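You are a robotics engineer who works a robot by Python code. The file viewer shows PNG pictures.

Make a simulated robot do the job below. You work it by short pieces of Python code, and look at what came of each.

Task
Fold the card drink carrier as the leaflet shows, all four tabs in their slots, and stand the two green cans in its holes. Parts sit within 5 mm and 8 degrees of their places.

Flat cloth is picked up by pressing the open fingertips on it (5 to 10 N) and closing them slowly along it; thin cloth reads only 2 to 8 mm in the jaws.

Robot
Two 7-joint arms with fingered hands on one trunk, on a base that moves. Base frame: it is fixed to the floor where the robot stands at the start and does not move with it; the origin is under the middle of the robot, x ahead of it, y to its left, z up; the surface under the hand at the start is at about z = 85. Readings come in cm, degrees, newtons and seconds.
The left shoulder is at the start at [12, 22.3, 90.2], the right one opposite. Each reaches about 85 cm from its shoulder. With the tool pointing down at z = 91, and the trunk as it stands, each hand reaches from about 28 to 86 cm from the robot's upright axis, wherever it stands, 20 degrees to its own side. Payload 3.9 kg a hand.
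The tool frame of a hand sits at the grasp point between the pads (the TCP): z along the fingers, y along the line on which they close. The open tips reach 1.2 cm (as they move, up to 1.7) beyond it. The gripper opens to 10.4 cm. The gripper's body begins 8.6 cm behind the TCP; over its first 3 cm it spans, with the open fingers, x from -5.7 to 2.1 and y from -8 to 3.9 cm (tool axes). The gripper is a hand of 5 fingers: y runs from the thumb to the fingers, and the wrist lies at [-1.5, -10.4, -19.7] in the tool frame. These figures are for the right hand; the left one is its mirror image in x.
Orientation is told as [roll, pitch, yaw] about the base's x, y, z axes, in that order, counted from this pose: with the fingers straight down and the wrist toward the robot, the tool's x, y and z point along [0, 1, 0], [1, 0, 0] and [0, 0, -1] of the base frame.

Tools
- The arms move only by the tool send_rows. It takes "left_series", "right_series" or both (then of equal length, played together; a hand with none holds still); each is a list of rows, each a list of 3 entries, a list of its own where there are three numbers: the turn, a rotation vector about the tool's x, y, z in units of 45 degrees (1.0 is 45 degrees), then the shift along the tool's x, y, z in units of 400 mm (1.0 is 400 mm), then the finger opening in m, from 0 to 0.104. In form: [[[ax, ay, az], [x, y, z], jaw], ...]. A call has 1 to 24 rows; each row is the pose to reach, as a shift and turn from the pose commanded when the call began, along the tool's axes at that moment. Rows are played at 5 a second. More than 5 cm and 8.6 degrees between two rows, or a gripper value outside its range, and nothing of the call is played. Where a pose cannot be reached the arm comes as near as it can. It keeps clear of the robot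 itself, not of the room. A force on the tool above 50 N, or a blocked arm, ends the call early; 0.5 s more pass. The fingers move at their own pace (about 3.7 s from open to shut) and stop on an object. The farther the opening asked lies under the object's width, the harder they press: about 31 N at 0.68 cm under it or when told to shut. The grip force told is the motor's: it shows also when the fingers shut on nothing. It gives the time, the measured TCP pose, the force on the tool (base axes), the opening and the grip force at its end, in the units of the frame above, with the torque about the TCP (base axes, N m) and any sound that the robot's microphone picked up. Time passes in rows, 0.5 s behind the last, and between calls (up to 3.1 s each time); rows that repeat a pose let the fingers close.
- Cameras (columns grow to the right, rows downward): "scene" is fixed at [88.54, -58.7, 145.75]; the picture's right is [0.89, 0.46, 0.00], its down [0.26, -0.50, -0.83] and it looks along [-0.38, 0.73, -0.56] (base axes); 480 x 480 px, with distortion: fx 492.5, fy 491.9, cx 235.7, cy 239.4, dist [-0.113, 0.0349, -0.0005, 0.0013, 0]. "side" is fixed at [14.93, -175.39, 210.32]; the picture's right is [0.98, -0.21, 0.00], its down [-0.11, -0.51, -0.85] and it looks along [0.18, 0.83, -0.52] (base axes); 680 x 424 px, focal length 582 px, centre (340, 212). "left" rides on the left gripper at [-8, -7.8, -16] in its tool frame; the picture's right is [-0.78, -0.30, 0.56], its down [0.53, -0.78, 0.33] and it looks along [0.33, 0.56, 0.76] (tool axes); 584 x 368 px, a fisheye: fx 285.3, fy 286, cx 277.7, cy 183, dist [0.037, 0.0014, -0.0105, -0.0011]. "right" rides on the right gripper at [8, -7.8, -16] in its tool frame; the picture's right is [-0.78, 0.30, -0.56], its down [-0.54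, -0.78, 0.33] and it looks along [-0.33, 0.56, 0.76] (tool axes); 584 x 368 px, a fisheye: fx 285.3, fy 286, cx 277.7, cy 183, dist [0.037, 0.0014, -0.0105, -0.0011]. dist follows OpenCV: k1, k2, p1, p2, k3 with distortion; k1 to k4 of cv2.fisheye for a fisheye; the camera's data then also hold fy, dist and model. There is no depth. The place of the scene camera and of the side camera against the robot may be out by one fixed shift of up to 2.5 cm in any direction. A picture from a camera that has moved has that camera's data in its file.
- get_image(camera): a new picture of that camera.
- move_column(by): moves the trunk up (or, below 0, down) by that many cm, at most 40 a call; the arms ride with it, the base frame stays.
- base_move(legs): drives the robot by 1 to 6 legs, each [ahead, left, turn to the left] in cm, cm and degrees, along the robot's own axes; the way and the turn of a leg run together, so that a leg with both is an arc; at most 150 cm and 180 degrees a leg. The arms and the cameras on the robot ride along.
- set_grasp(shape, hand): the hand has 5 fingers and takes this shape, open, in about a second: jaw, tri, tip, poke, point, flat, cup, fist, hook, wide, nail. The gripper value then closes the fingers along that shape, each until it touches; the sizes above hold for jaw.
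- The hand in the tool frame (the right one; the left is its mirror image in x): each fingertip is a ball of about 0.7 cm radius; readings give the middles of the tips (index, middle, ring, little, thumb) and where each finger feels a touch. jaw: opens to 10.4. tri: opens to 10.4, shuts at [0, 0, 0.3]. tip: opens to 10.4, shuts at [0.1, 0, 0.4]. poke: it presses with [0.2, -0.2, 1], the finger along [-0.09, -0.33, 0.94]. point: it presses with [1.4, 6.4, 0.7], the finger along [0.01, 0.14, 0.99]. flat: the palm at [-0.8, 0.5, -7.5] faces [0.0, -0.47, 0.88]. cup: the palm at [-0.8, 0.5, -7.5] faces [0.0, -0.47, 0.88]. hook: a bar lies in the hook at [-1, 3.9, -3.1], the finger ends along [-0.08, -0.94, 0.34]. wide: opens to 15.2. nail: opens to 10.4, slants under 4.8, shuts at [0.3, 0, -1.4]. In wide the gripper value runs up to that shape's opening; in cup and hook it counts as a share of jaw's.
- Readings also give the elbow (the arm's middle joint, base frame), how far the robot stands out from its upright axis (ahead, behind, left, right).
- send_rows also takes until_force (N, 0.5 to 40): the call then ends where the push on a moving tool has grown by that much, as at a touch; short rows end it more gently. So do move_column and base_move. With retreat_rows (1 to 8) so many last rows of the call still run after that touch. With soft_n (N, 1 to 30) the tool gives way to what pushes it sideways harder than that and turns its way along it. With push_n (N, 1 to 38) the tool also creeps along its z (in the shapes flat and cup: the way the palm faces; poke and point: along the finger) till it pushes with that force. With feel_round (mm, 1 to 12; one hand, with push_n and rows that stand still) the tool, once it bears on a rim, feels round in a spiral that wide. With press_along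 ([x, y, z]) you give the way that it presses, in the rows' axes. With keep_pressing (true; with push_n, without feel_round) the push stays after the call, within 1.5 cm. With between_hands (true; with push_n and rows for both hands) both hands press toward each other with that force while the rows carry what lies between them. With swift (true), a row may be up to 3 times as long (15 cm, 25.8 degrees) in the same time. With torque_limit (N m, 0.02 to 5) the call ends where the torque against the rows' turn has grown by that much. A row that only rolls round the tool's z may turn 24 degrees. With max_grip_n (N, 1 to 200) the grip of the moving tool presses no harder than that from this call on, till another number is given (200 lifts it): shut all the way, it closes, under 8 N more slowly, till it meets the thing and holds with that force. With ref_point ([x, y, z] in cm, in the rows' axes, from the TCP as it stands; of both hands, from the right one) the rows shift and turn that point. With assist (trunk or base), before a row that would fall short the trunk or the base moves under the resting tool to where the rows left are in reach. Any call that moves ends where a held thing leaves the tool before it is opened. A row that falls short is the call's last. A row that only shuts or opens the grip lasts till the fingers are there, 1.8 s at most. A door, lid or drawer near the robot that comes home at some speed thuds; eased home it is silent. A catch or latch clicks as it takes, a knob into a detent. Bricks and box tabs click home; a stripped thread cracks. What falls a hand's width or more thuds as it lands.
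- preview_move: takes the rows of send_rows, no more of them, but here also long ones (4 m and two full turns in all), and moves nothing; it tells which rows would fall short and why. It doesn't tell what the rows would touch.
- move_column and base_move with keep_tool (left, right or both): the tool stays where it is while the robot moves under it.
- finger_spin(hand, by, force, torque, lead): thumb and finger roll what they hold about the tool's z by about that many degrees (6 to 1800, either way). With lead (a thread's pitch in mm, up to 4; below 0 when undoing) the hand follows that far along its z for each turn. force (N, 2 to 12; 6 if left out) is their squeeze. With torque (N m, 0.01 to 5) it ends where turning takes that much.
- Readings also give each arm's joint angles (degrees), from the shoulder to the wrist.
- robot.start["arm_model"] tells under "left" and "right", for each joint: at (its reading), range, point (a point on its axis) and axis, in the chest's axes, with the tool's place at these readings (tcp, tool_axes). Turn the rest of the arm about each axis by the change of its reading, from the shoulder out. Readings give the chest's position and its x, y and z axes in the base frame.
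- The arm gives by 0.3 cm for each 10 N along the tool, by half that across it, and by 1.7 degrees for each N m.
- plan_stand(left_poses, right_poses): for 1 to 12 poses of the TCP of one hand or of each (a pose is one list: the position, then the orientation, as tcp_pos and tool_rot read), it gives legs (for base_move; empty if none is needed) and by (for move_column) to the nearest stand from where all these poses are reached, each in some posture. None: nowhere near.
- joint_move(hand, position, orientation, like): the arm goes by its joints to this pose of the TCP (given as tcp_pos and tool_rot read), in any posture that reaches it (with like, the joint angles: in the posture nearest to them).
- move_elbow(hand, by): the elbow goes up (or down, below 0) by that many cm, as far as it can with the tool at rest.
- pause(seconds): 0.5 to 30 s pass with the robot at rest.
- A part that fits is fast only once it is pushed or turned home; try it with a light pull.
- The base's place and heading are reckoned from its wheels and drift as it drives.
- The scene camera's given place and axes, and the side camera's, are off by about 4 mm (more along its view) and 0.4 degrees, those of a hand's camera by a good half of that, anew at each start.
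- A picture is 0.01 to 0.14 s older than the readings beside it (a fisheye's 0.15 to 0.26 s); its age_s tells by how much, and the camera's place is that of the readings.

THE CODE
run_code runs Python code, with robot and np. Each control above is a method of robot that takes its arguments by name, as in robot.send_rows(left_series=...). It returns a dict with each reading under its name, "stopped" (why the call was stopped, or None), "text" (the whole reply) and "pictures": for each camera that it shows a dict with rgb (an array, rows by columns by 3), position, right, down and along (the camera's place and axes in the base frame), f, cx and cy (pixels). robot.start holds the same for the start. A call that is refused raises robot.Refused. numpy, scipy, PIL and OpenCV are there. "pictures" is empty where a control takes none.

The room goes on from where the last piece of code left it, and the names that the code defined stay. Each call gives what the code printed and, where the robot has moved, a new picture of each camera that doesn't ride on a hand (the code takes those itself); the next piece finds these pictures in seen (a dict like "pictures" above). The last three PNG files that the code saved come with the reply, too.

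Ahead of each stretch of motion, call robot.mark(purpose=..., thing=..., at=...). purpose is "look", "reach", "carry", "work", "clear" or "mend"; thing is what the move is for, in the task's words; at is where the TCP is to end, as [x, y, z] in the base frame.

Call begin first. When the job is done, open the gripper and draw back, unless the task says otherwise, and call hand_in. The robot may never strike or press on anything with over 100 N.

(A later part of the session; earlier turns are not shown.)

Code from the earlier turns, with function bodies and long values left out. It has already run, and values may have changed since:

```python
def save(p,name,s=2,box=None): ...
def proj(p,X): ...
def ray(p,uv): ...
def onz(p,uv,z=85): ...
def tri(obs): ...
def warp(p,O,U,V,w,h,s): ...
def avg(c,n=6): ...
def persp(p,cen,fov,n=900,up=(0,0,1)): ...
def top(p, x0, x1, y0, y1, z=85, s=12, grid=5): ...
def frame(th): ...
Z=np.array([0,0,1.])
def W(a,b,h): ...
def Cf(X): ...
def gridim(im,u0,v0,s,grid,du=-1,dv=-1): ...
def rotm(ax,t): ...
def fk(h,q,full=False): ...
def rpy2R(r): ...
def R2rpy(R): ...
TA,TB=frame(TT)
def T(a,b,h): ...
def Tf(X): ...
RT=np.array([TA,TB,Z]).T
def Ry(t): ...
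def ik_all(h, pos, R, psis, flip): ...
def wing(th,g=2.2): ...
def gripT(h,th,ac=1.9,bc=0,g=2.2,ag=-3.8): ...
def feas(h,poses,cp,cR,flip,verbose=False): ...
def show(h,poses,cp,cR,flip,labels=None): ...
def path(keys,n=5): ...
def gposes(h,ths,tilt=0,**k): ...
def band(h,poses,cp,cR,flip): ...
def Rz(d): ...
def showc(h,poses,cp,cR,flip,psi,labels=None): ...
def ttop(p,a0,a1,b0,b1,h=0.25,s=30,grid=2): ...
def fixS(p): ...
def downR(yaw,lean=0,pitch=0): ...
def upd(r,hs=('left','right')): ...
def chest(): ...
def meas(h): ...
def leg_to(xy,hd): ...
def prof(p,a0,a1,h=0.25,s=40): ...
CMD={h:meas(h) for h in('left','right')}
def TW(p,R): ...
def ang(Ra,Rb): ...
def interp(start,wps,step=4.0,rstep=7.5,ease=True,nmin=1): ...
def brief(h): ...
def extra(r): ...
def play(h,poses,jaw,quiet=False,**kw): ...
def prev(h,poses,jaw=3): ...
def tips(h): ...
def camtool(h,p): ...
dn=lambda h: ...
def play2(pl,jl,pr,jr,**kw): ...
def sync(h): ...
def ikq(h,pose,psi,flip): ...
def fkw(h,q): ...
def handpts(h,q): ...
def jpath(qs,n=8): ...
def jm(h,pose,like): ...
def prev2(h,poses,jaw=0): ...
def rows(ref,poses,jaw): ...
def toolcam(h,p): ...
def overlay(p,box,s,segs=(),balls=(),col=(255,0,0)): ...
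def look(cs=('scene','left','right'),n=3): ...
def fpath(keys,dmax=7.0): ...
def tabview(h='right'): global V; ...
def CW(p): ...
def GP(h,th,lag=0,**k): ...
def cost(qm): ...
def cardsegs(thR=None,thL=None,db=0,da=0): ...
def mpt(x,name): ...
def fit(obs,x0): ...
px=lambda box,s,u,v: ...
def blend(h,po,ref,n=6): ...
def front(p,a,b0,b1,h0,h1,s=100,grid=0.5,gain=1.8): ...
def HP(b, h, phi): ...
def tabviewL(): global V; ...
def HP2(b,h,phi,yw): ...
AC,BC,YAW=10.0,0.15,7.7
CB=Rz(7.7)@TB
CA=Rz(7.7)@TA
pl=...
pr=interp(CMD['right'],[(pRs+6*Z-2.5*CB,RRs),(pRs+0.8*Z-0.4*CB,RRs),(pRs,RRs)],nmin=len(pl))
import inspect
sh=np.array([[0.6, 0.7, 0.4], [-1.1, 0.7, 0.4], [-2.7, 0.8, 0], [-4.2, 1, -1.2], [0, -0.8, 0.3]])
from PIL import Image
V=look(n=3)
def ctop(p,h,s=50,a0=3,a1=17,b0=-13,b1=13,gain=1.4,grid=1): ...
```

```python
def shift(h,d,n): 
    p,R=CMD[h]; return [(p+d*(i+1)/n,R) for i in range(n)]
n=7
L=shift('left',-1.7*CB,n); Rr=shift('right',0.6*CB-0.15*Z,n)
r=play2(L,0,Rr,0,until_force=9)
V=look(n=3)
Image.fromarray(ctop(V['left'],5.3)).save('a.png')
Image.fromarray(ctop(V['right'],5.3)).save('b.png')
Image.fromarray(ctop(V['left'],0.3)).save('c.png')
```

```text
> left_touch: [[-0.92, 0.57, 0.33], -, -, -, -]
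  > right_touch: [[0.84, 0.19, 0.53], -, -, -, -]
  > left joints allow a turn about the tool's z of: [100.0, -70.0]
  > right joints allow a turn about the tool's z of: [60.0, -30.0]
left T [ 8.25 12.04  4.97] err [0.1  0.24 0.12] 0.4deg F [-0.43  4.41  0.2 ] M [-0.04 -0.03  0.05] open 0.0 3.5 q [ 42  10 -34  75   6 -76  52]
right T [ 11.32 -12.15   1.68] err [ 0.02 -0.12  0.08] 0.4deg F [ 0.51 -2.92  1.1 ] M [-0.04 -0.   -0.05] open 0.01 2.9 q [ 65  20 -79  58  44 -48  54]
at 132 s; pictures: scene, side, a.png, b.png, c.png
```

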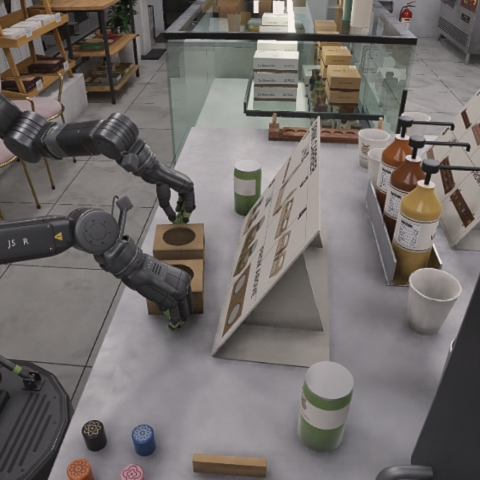

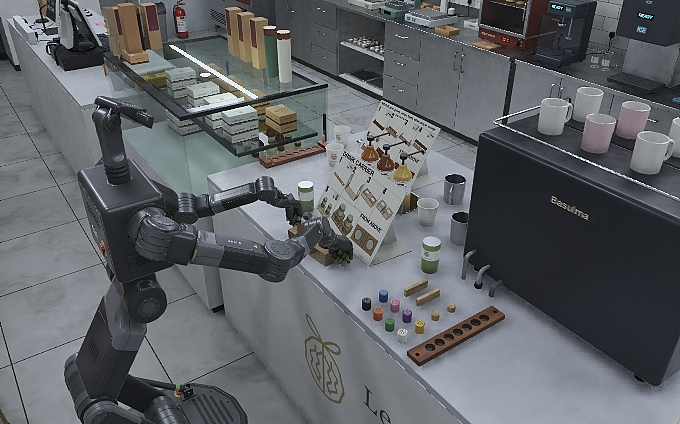

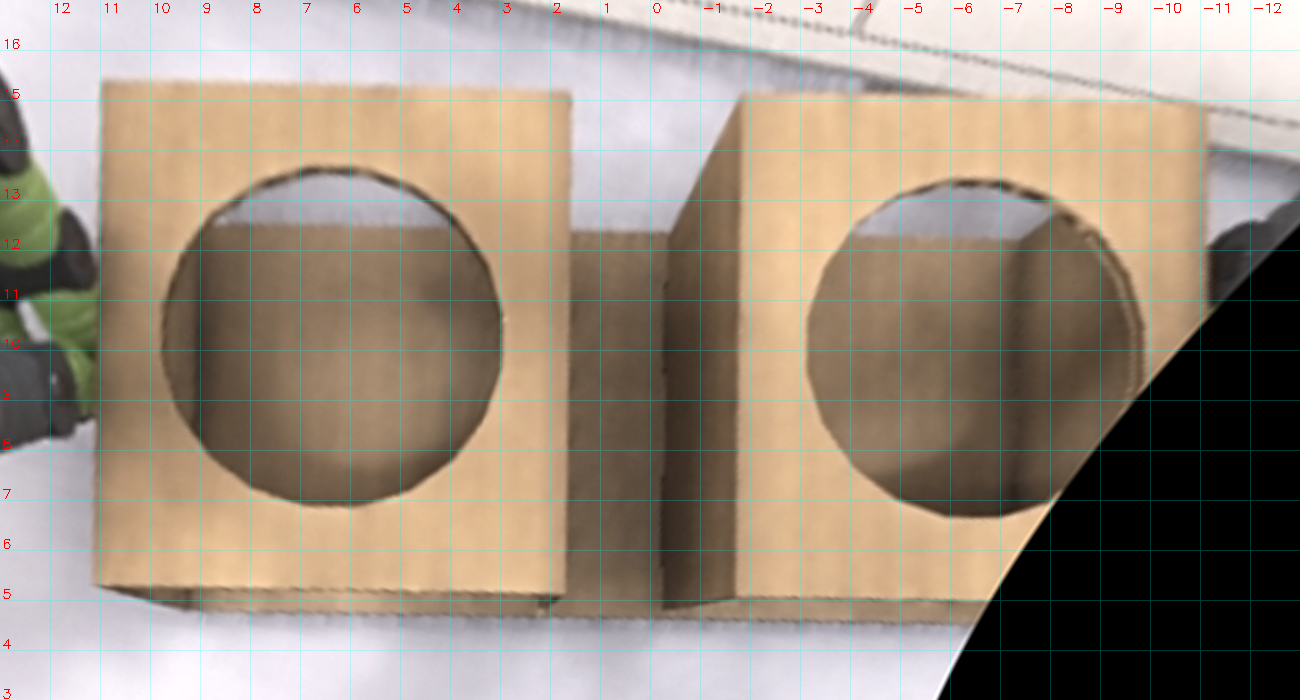

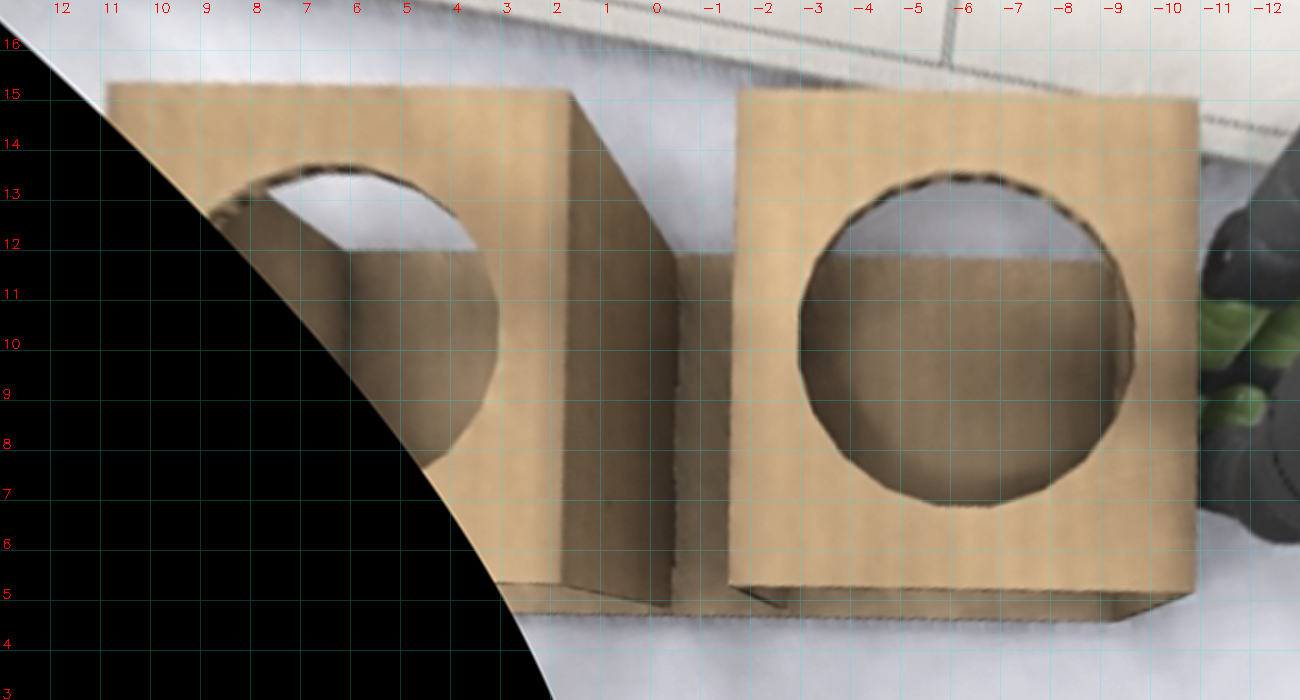

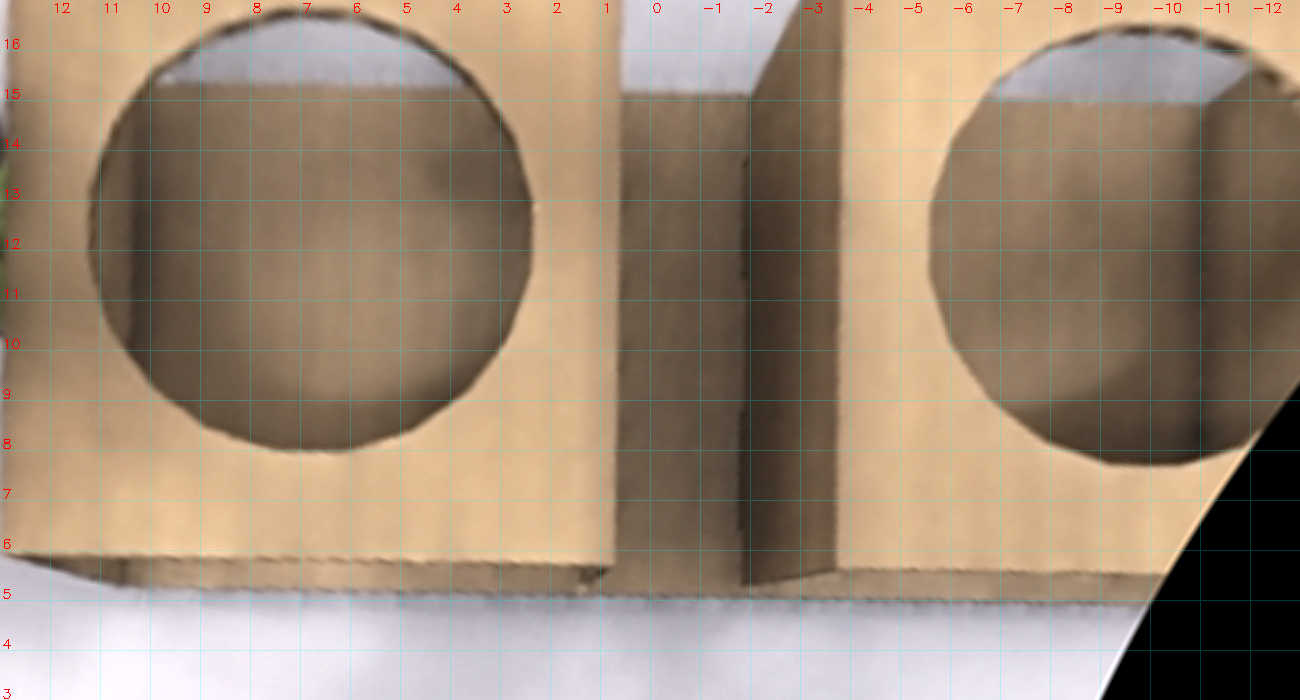

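```python
n=6
L=shift('left',-0.6*CB,n); Rr=shift('right',0.7*CB,n)
r=play2(L,0,Rr,0,until_force=8)
V=look(n=3)
Image.fromarray(ctop(V['left'],5.3)).save('a.png')
Image.fromarray(ctop(V['right'],5.3)).save('b.png')
print(tips('left'));print(tips('right'))
```

```text
> right_touch: [[0.92, 0.45, 0.76], -, -, -, -]
  > left joints allow a turn about the tool's z of: [100.0, -70.0]
  > right joints allow a turn about the tool's z of: [60.0, -30.0]
left T [ 8.28 11.78  4.93] err [0.05 0.57 0.08] 0.6deg F [-1.66 10.78  1.2 ] M [0.02 0.01 0.11] open 0.0 30.6 q [ 42  10 -34  75   5 -77  52]
right T [ 11.3  -12.09   1.68] err [ 0.09 -0.76  0.08] 0.8deg F [  1.44 -11.56   1.9 ] M [-0.02 -0.01 -0.12] open 0.01 2.6 q [ 65  20 -79  58  44 -48  55]
[[ 9.21 11.56  4.62]
 [ 8.16 12.77  4.52]
 [ 7.77 14.44  4.48]
 [ 7.48 16.04  5.54]
 [ 8.61 11.89  4.91]]
[[ 11.71 -11.5    1.42]
 [ 11.46 -13.14   1.23]
 [ 11.56 -14.75   1.27]
 [ 11.66 -16.6    2.32]
 [ 10.72 -12.02   1.52]]
at 133 s; pictures: scene, side, a.png, b.png
```

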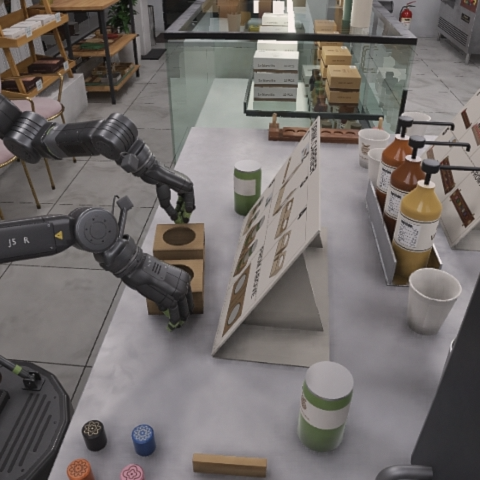

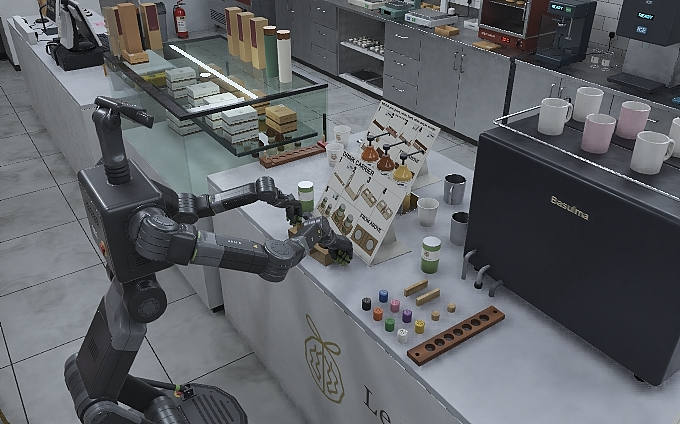

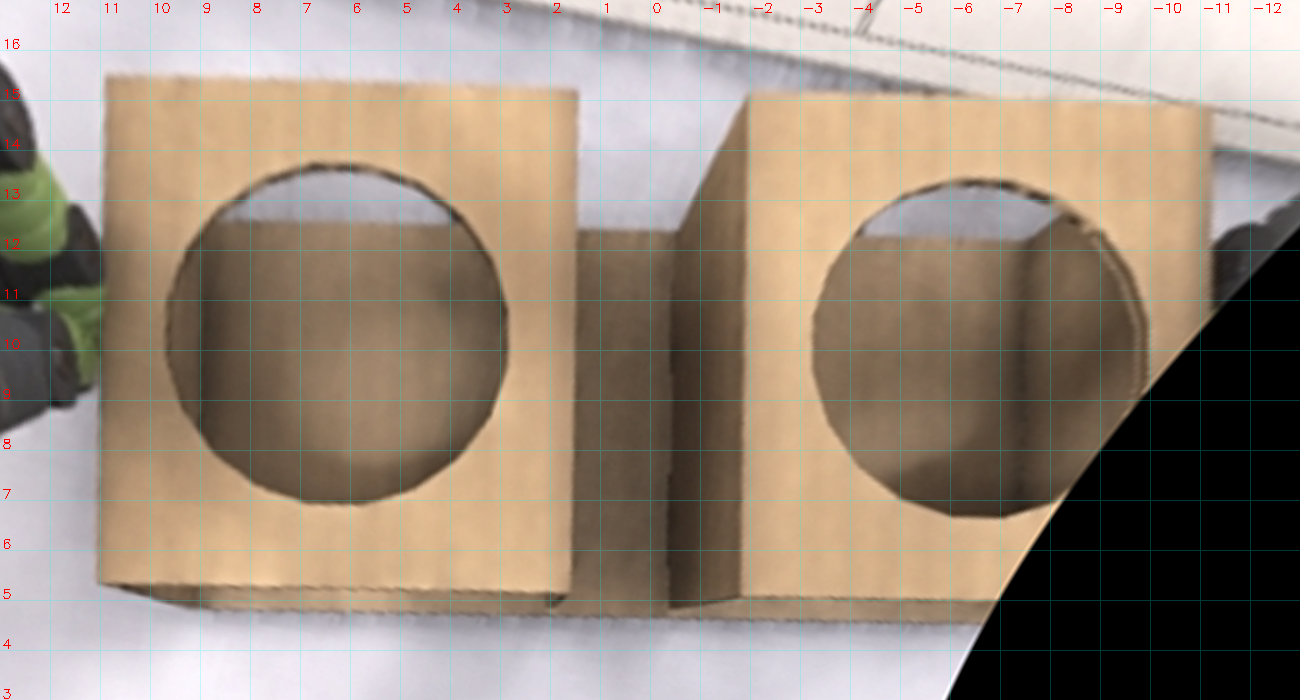

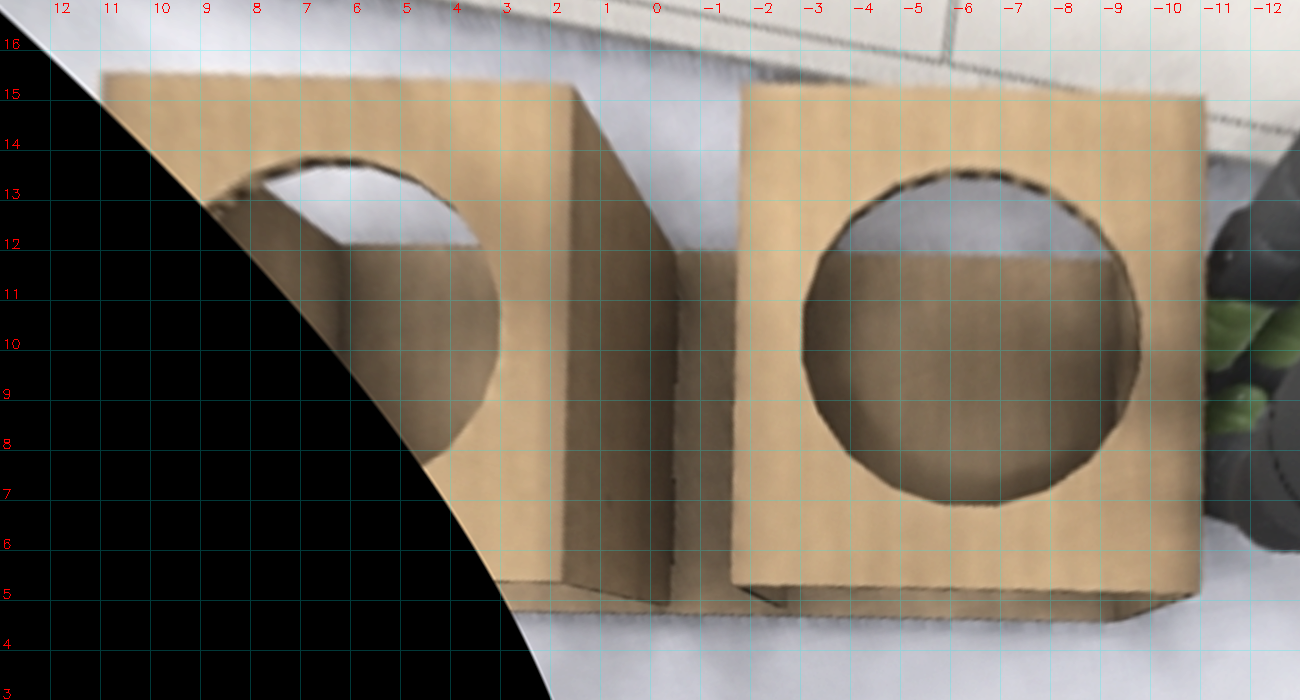

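```python
n=4
L=shift('left',-0.35*CB,n); Rr=shift('right',0.35*CB,n)
r=play2(L,0,Rr,0,until_force=6)
print(r['text'][:1500])
V=look(n=3)
Image.fromarray(ctop(V['left'],5.3)).save('a.png')
Image.fromarray(ctop(V['right'],5.3)).save('b.png')
Image.fromarray(ctop(V['right'],0.3)).save('c.png')
```

```text
STOPPED stopped in row 4 (left hand): the force on the tool changed by as much as was asked; the commanded pose now lies on the row's line, as far along as the tool got
  > left_touch: [[-1.2, 0.8, 0.22], -, -, -, -]
  > left joints allow a turn about the tool's z of: [100.0, -70.0]
  > right joints allow a turn about the tool's z of: [60.0, -30.0]
  > stopped in row 4 (left hand): the force on the tool changed by as much as was asked; the commanded pose now lies on the row's line, as far along as the tool got
left T [ 8.29 12.08  4.89] err [0. 0. 0.] 0.0deg F [-0.37  4.82  0.7 ] M [ 0.01 -0.02  0.04] open 0.04 3.0 q [ 42  10 -34  75   5 -77  52]
right T [ 11.33 -12.31   1.44] err [0. 0. 0.] 0.0deg F [ 0.19 -2.9   1.5 ] M [ 0.01 -0.02 -0.03] open 0.01 31.0 q [ 65  20 -79  58  44 -48  54]
clock: 134.6
left_tcp_pos: [37.38, 12.97, 89.89]
left_tool_rot: [-7.7, -0.2, 42.3]
left_contact_force: [-2.2, 4.3, 0.7]
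left_moment: [0.02, -0.01, 0.04]
left_opening: 0.04
left_gripper_force: 3.0
left_shape: jaw
left_fingertips: [[-0.83, 0.88, 0.51], [1.14, 0.08, 0.33], [2.76, 0.48, 0.0], [4.17, 0.64, -1.17], [0.0, 0.04, -0.25]]
left_touch: [[-1.2, 0.8, 0.22], -, -, -, -]
left_joint angles: [42.0, 9.5, -33.6, 74.9, 5.3, -76.7, 52.5]
left_elbow: [-2.57, 11.83, 102.92]
right_tcp_pos: [49.62, -8.35, 86.44]
right_tool_rot: [7.4, 0.2, 19.2]
right_contact_force: [1.3, -2.6, 1.5]
right_moment: [0.02, -0.01, -0.03]
right_opening: 0.01
right_gripper_force: 31.0
right_shape: jaw
right_fingertips: [[0.7, 0.39, 0.4], [-0.71, 0.17, 0.42], [-2.67, 0.43, 0.07], [-4.36, 0.64, -1.21], [0.06, -0.08, -0.07]]
right_joint angles: [64.6, 20.4, -79.0, 58.0, 44.1, -48.0, 54.1]
right_elbow: [24.26, -40.1, 112.59]
left joints allow a turn about the tool's z of: [100.0, -70.0]
right joints allow a turn about the tool's z of: [60.0, -30.0]
trunk travel left (down, up): [-37.1, 2.0]
robot x, y, heading: [-15.09, -21.54, 22.0]
stands out: [69.4, 31.6, 34.0, 39.3]
chest position: [-17.49, -22.71, 125.69]
chest axes: [[0.9275, 0.3738, -0.0044], [-0.3738, 0.9275, 0.0001], [0.0041, 0.0016, 1.0]]
stopped in row 4 (left hand): the force on the tool changed by as much as was asked; the commanded pose now lies on the row's line, as far along as the tool got
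at 135 s; pictures: scene, side, a.png, b.png, c.png
```

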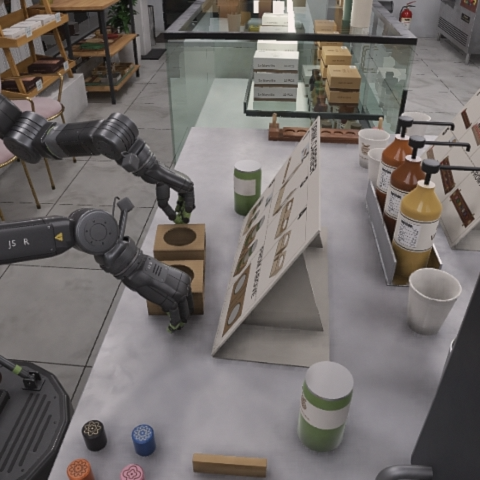

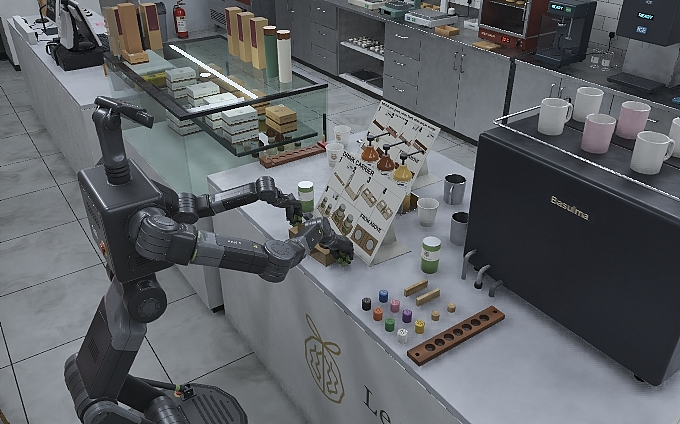

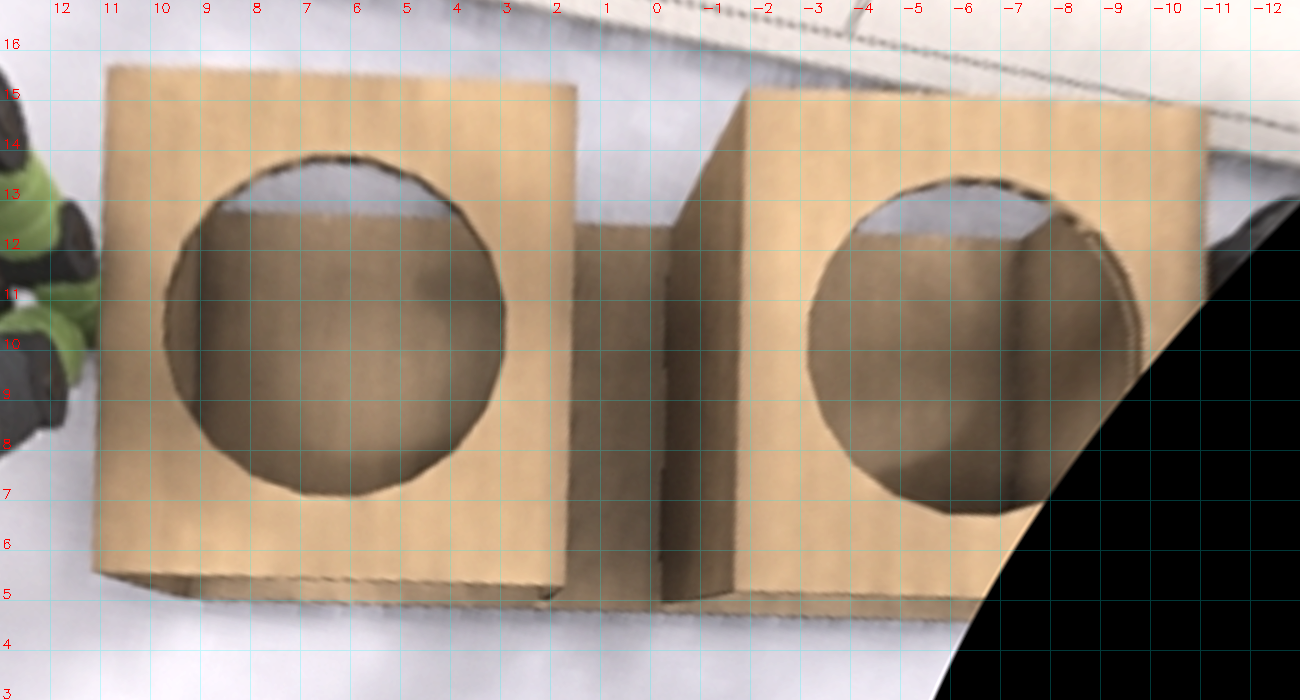

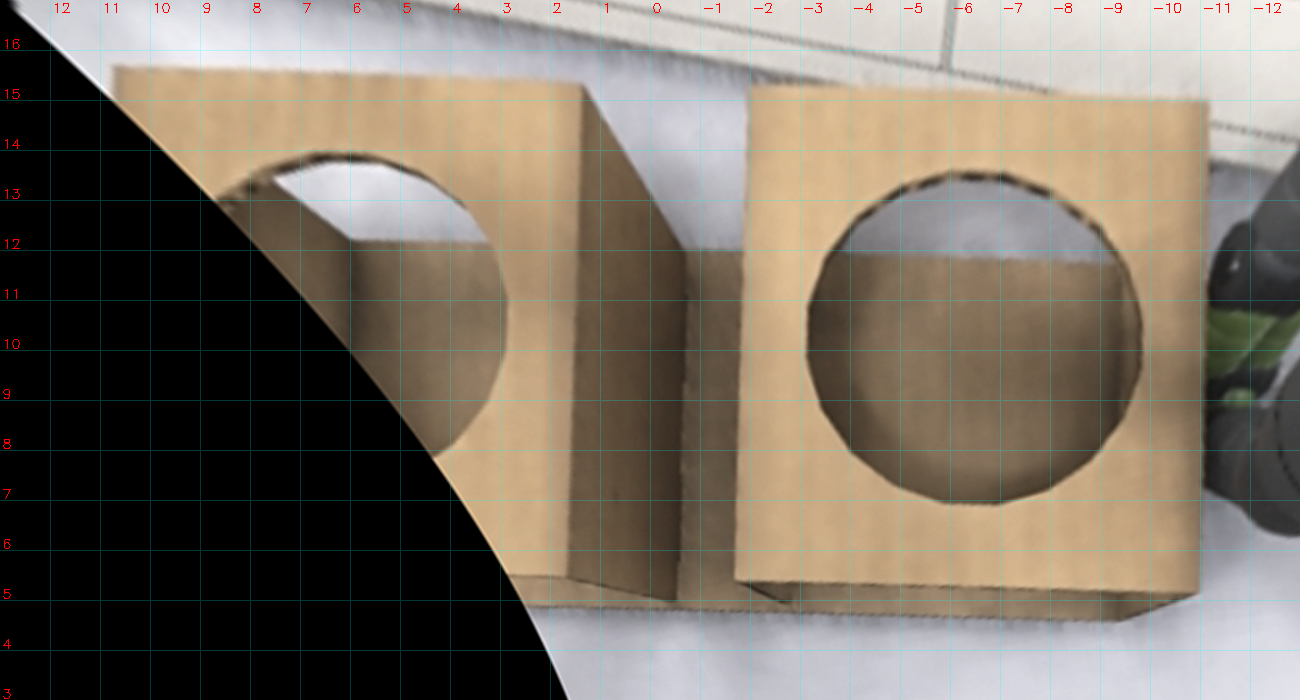

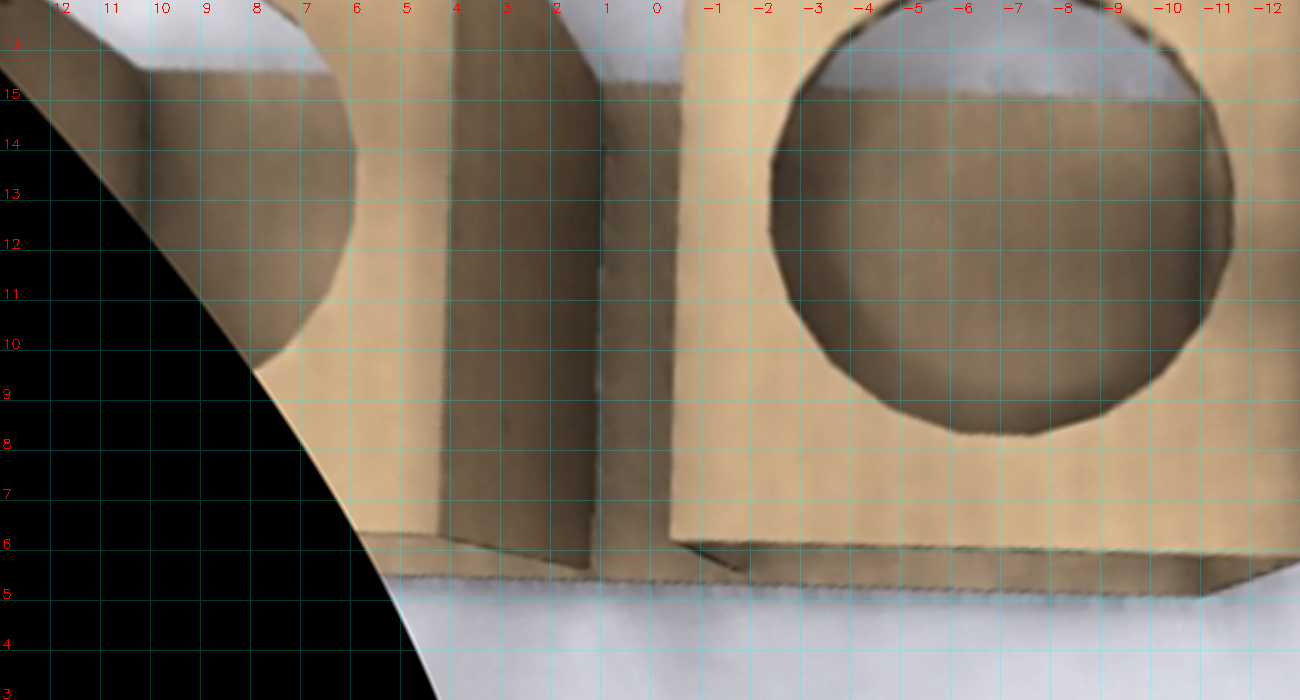

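```python
sync('left');sync('right')
V=look(n=6)
save(V['left'],'l.png',6,(90,40,240,170))
save(V['right'],'r.png',8,(405,70,525,175))
save(V['scene'],'s.png',6,(280,350,380,465))
```

```text
sync left [ 8.17 11.89  4.82] d [-0.12 -0.19 -0.07] 0.63
sync right [ 11.23 -12.31   1.6 ] d [-0.11  0.01  0.16] 0.77
at 135 s; pictures: scene, side, l.png, r.png, s.png
```

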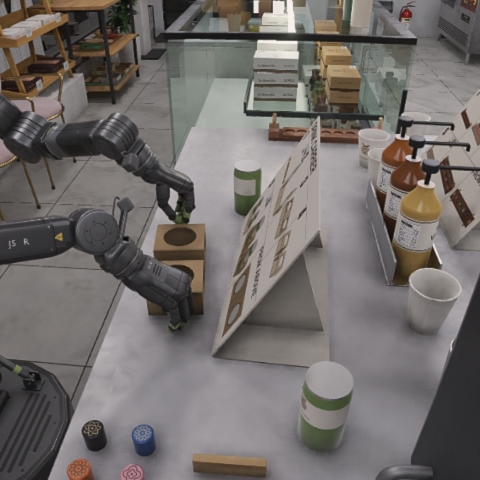

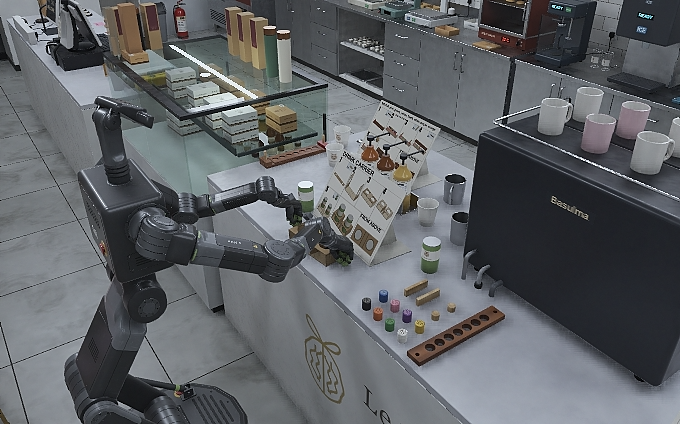

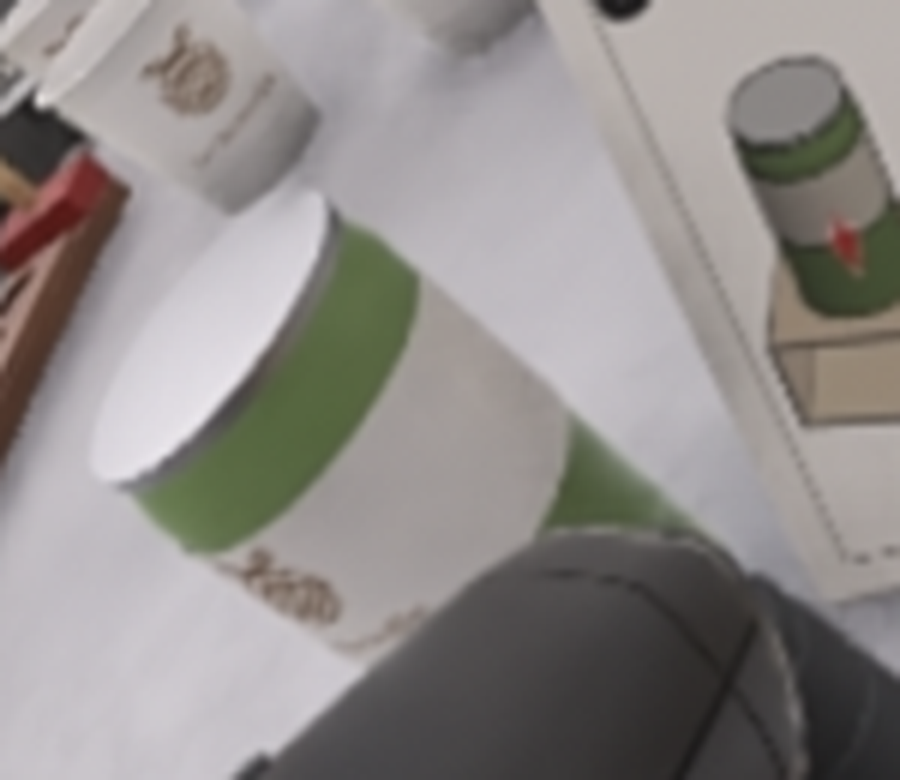

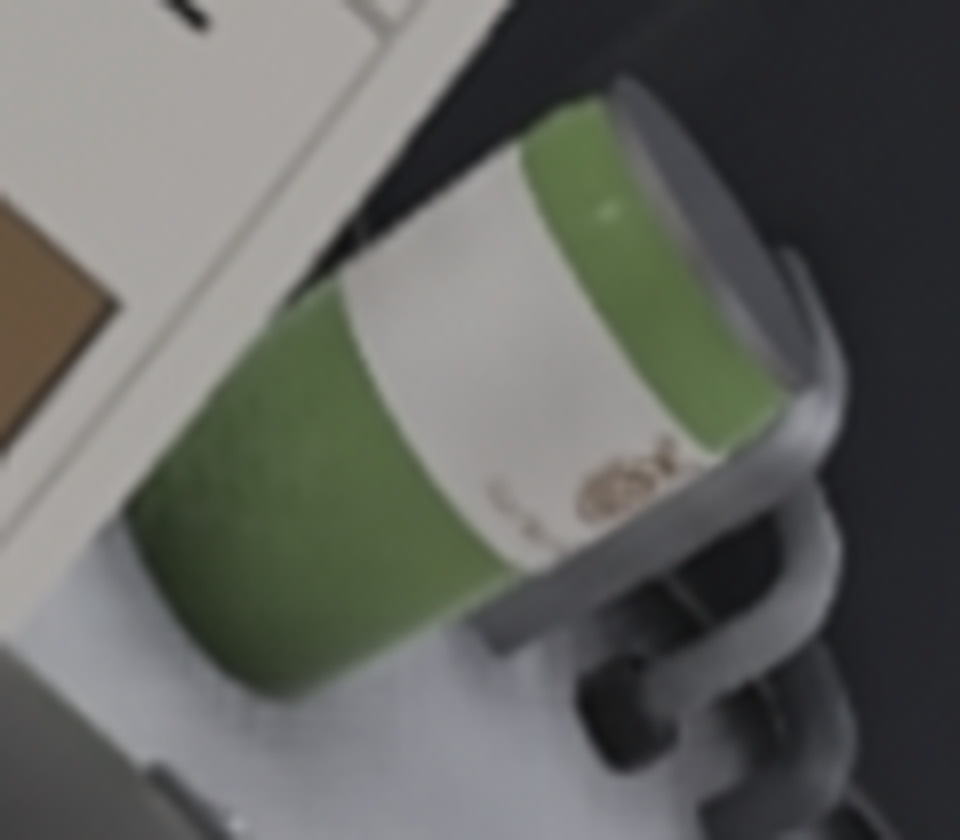

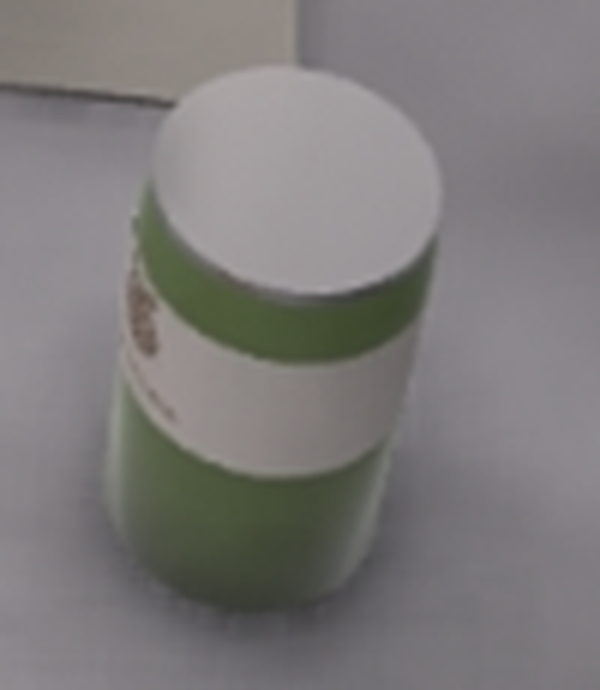

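```python
def px(box,s,u,v): return (box[0]+u/s-0.5,box[1]+v/s-0.5)
bl=(90,40,240,170);br=(405,70,525,175);bs=(280,350,380,465);bs2=(220,150,275,225)
X,e=tri([(V['right'],px(br,8,716,232)),(V['scene'],px(bs,6,297,181))]);print('right top',Tf(X),e)
cR_=Tf(X)
X,e=tri([(V['left'],px(bl,6,210,338)),(V['scene'],(247,165))]);print('left top',Tf(X),e)
cL_=Tf(X)
def cansegs(c,r=3.1,H=11.5,rt=2.9,R=None,p0=None):
    t=np.linspace(0,2*np.pi,25); S=[]
    for h,rr in((0,r),(H*0.85,r),(H,rt)):
        P=[T(c[0]+rr*np.cos(x),c[1]+rr*np.sin(x),h+(c[2] if len(c)>2 else 0)) for x in t]; S+=list(zip(P,P[1:]))
    return S
a=overlay(V['right'],br,6,cansegs(cR_[:2],H=cR_[2]))
b=overlay(V['scene'],bs,6,cansegs(cR_[:2],H=cR_[2]))
c=overlay(V['left'],bl,5,cansegs(cL_[:2],H=cL_[2]))
d=overlay(V['scene'],bs2,8,cansegs(cL_[:2],H=cL_[2]))
def hs(*ims):
    H=max(i.shape[0] for i in ims); return np.hstack([np.pad(i,((0,H-i.shape[0]),(0,0),(0,0))) for i in ims])
Image.fromarray(hs(a,b)).save('a.png');Image.fromarray(hs(c,d)).save('b.png')
save(robot.get_image(camera='side')['pictures']['side'],'c.png',4,(280,130,540,370))
```

```text
right top [ 36.07 -33.64  11.35] [0.01111417213037132, 0.011114172130371577]
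left top [21.89 26.12 11.97] [0.07657042495118786, 0.0765704249512206]
at 135 s; pictures: a.png, b.png, c.png
```

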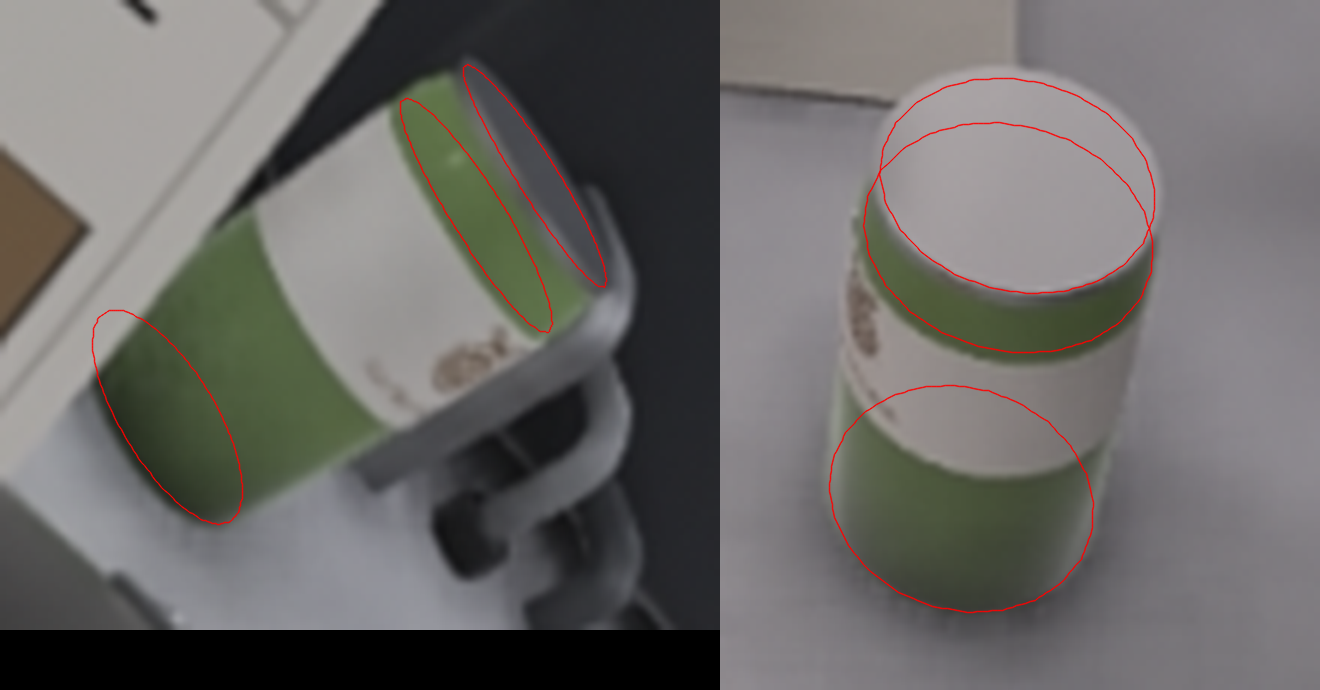

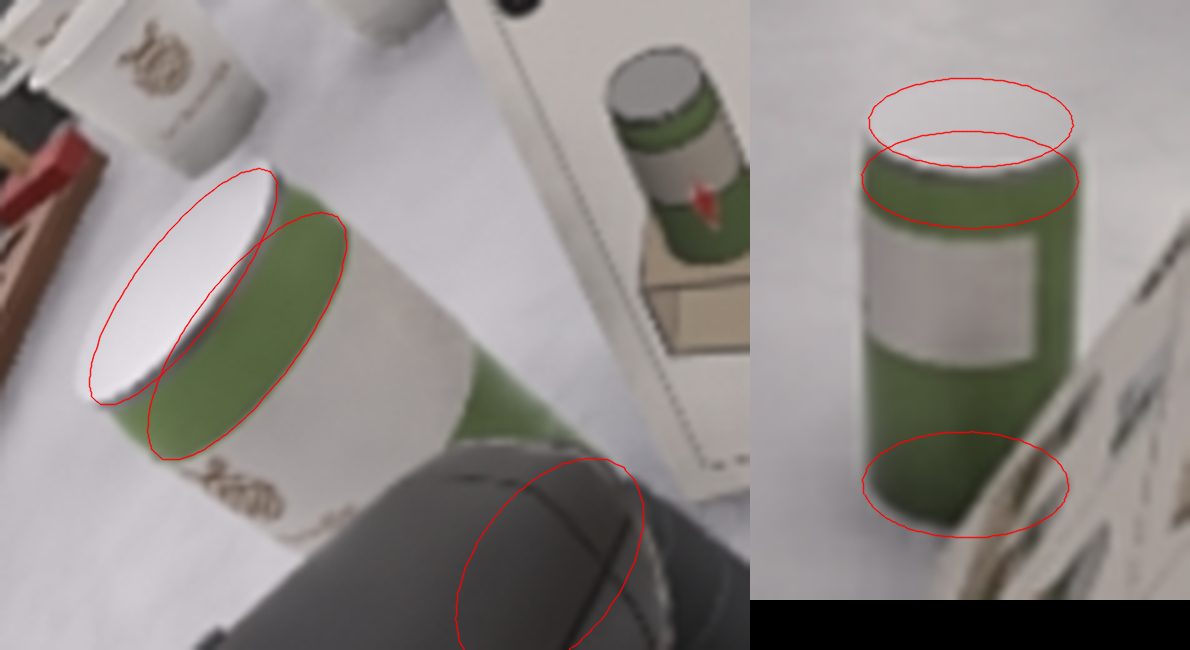

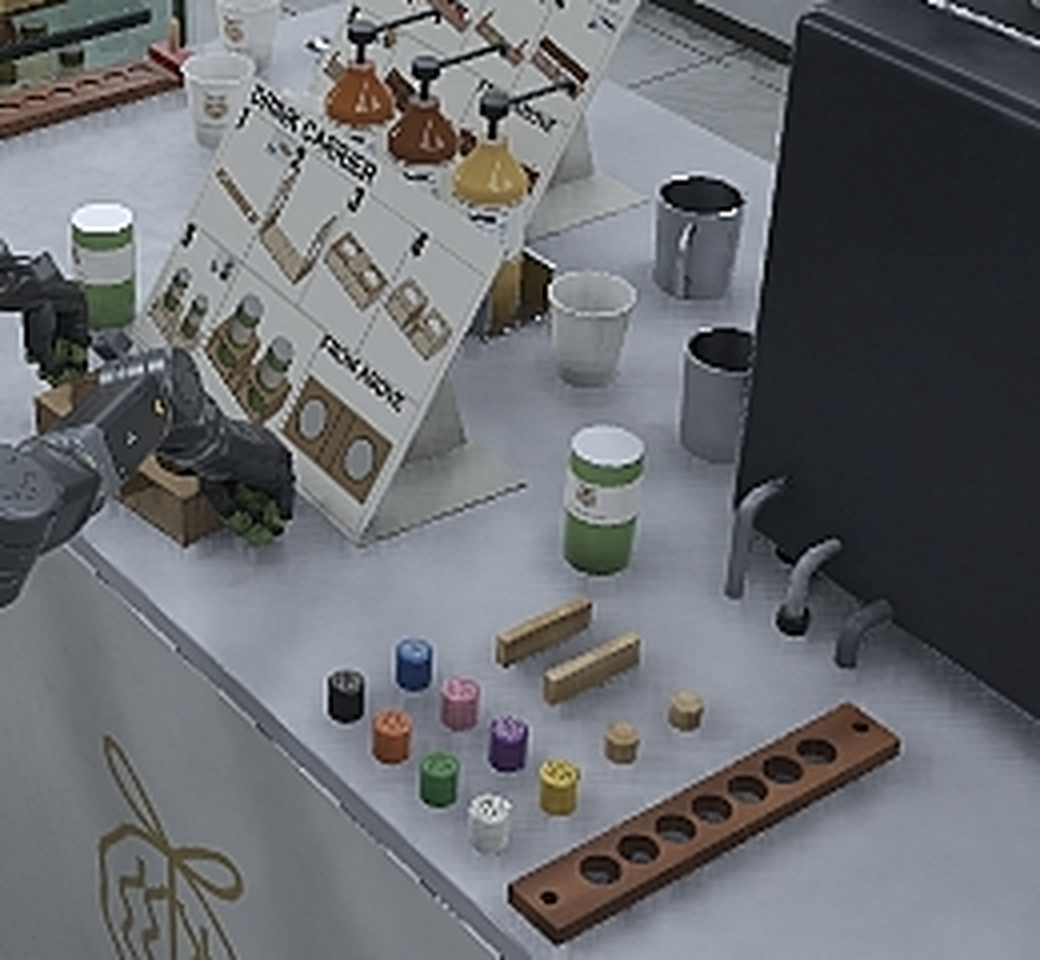

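```python
am=robot.start['arm_model']
for h in('left','right'):
    print(h,am[h] if h=='right' else '')
sd=robot.get_image(camera='side')['pictures']['side']
bsd=(280,130,540,370)
print('side: can bottom',Tf(onz(sd,px(bsd,4,598,555))),'machine corner',Tf(onz(sd,px(bsd,4,735,512),87)),'wand tip',Tf(onz(sd,px(bsd,4,735,595),87)),'jug',Tf(onz(sd,px(bsd,4,718,440))),'cup',Tf(onz(sd,px(bsd,4,587,372))))
X,e=tri([(V['right'],px(br,8,490,635)),(sd,px(bsd,4,735,595))]);print('wand tip',Tf(X),e)
X,e=tri([(V['right'],px(br,8,790,255)),(sd,px(bsd,4,782,484))]);print('wand root',Tf(X),e)
for uv in [(480,290),(412,455)]:
    o,d=ray(V['scene'],uv); print([Tf(o+d*(z-o[2])/d[2]) for z in(87,97,107,117,127)])
for uv in [px(bsd,4,735,512),px(bsd,4,802,18)]:
    o,d=ray(sd,uv); print([Tf(o+d*(z-o[2])/d[2]) for z in(87,90,117,127,132)])
```

```text
left 
right {'at': [157.89, 38.15, -68.41, 96.71, -79.82, 115.32, -117.94], 'range': [[-66.0, 170.0], [-23.0, 147.0], [-147.0, 147.0], [2.0, 144.0], [-164.0, 164.0], [-115.0, 115.0], [-172.0, 172.0]], 'point': [[3.71, -15.39, -0.02], [3.71, -22.34, -0.02], [6.6, -28.41, 7.14], [13.08, -41.12, 25.21], [12.08, -34.45, 32.43], [8.78, -18.04, 44.37], [13.55, -18.03, 41.64]], 'axis': [[0.0001, -1.0, -0.0003], [0.9276, 0.0003, -0.3735], [0.2938, -0.6179, 0.7293], [-0.9474, -0.2896, 0.1363], [-0.1604, 0.7982, 0.5807], [-0.44, 0.4688, -0.7659], [0.8673, 0.0007, -0.4978]], 'slides': [False, False, False, False, False, False, False], 'tcp': [26.14, -16.52, 30.34], 'tool_axes': [[-0.0005, 1.0, 0.0006], [0.9195, 0.0002, 0.393], [0.393, 0.0007, -0.9195]]}
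side: can bottom [ 36.14 -34.05   0.  ] machine corner [ 48.69 -38.2    2.  ] wand tip [ 39.98 -46.89   2.  ] jug [ 57.98 -26.98   0.  ] cup [ 55.87 -10.7    0.  ]
wand tip [ 41.98 -45.15  -0.2 ] [0.17039769716983144, 0.17039769716982966]
wand root [ 46.62 -44.72   9.89] [0.1809496999319377, 0.18094969993195972]
[array([67.81, -2.64,  2.  ]), array([ 60.99, -14.98,  12.  ]), array([ 54.16, -27.33,  22.  ]), array([ 47.33, -39.67,  32.  ]), array([ 40.5 , -52.02,  42.  ])]
[array([ 47.83, -37.85,   2.  ]), array([ 44.4 , -44.21,  12.  ]), array([ 40.97, -50.58,  22.  ]), array([ 37.53, -56.94,  32.  ]), array([ 34.1, -63.3,  42. ])]
[array([ 48.69, -38.2 ,   2.  ]), array([ 45.43, -41.  ,   5.  ]), array([ 16.1 , -66.12,  32.  ]), array([  5.24, -75.42,  42.  ]), array([ -0.19, -80.08,  47.  ])]
[array([134.64,  35.42,   2.  ]), array([129.29,  30.84,   5.  ]), array([ 81.15, -10.4 ,  32.  ]), array([ 63.31, -25.68,  42.  ]), array([ 54.4 , -33.32,  47.  ])]
at 135 s; pictures: none, as the robot has not moved
```

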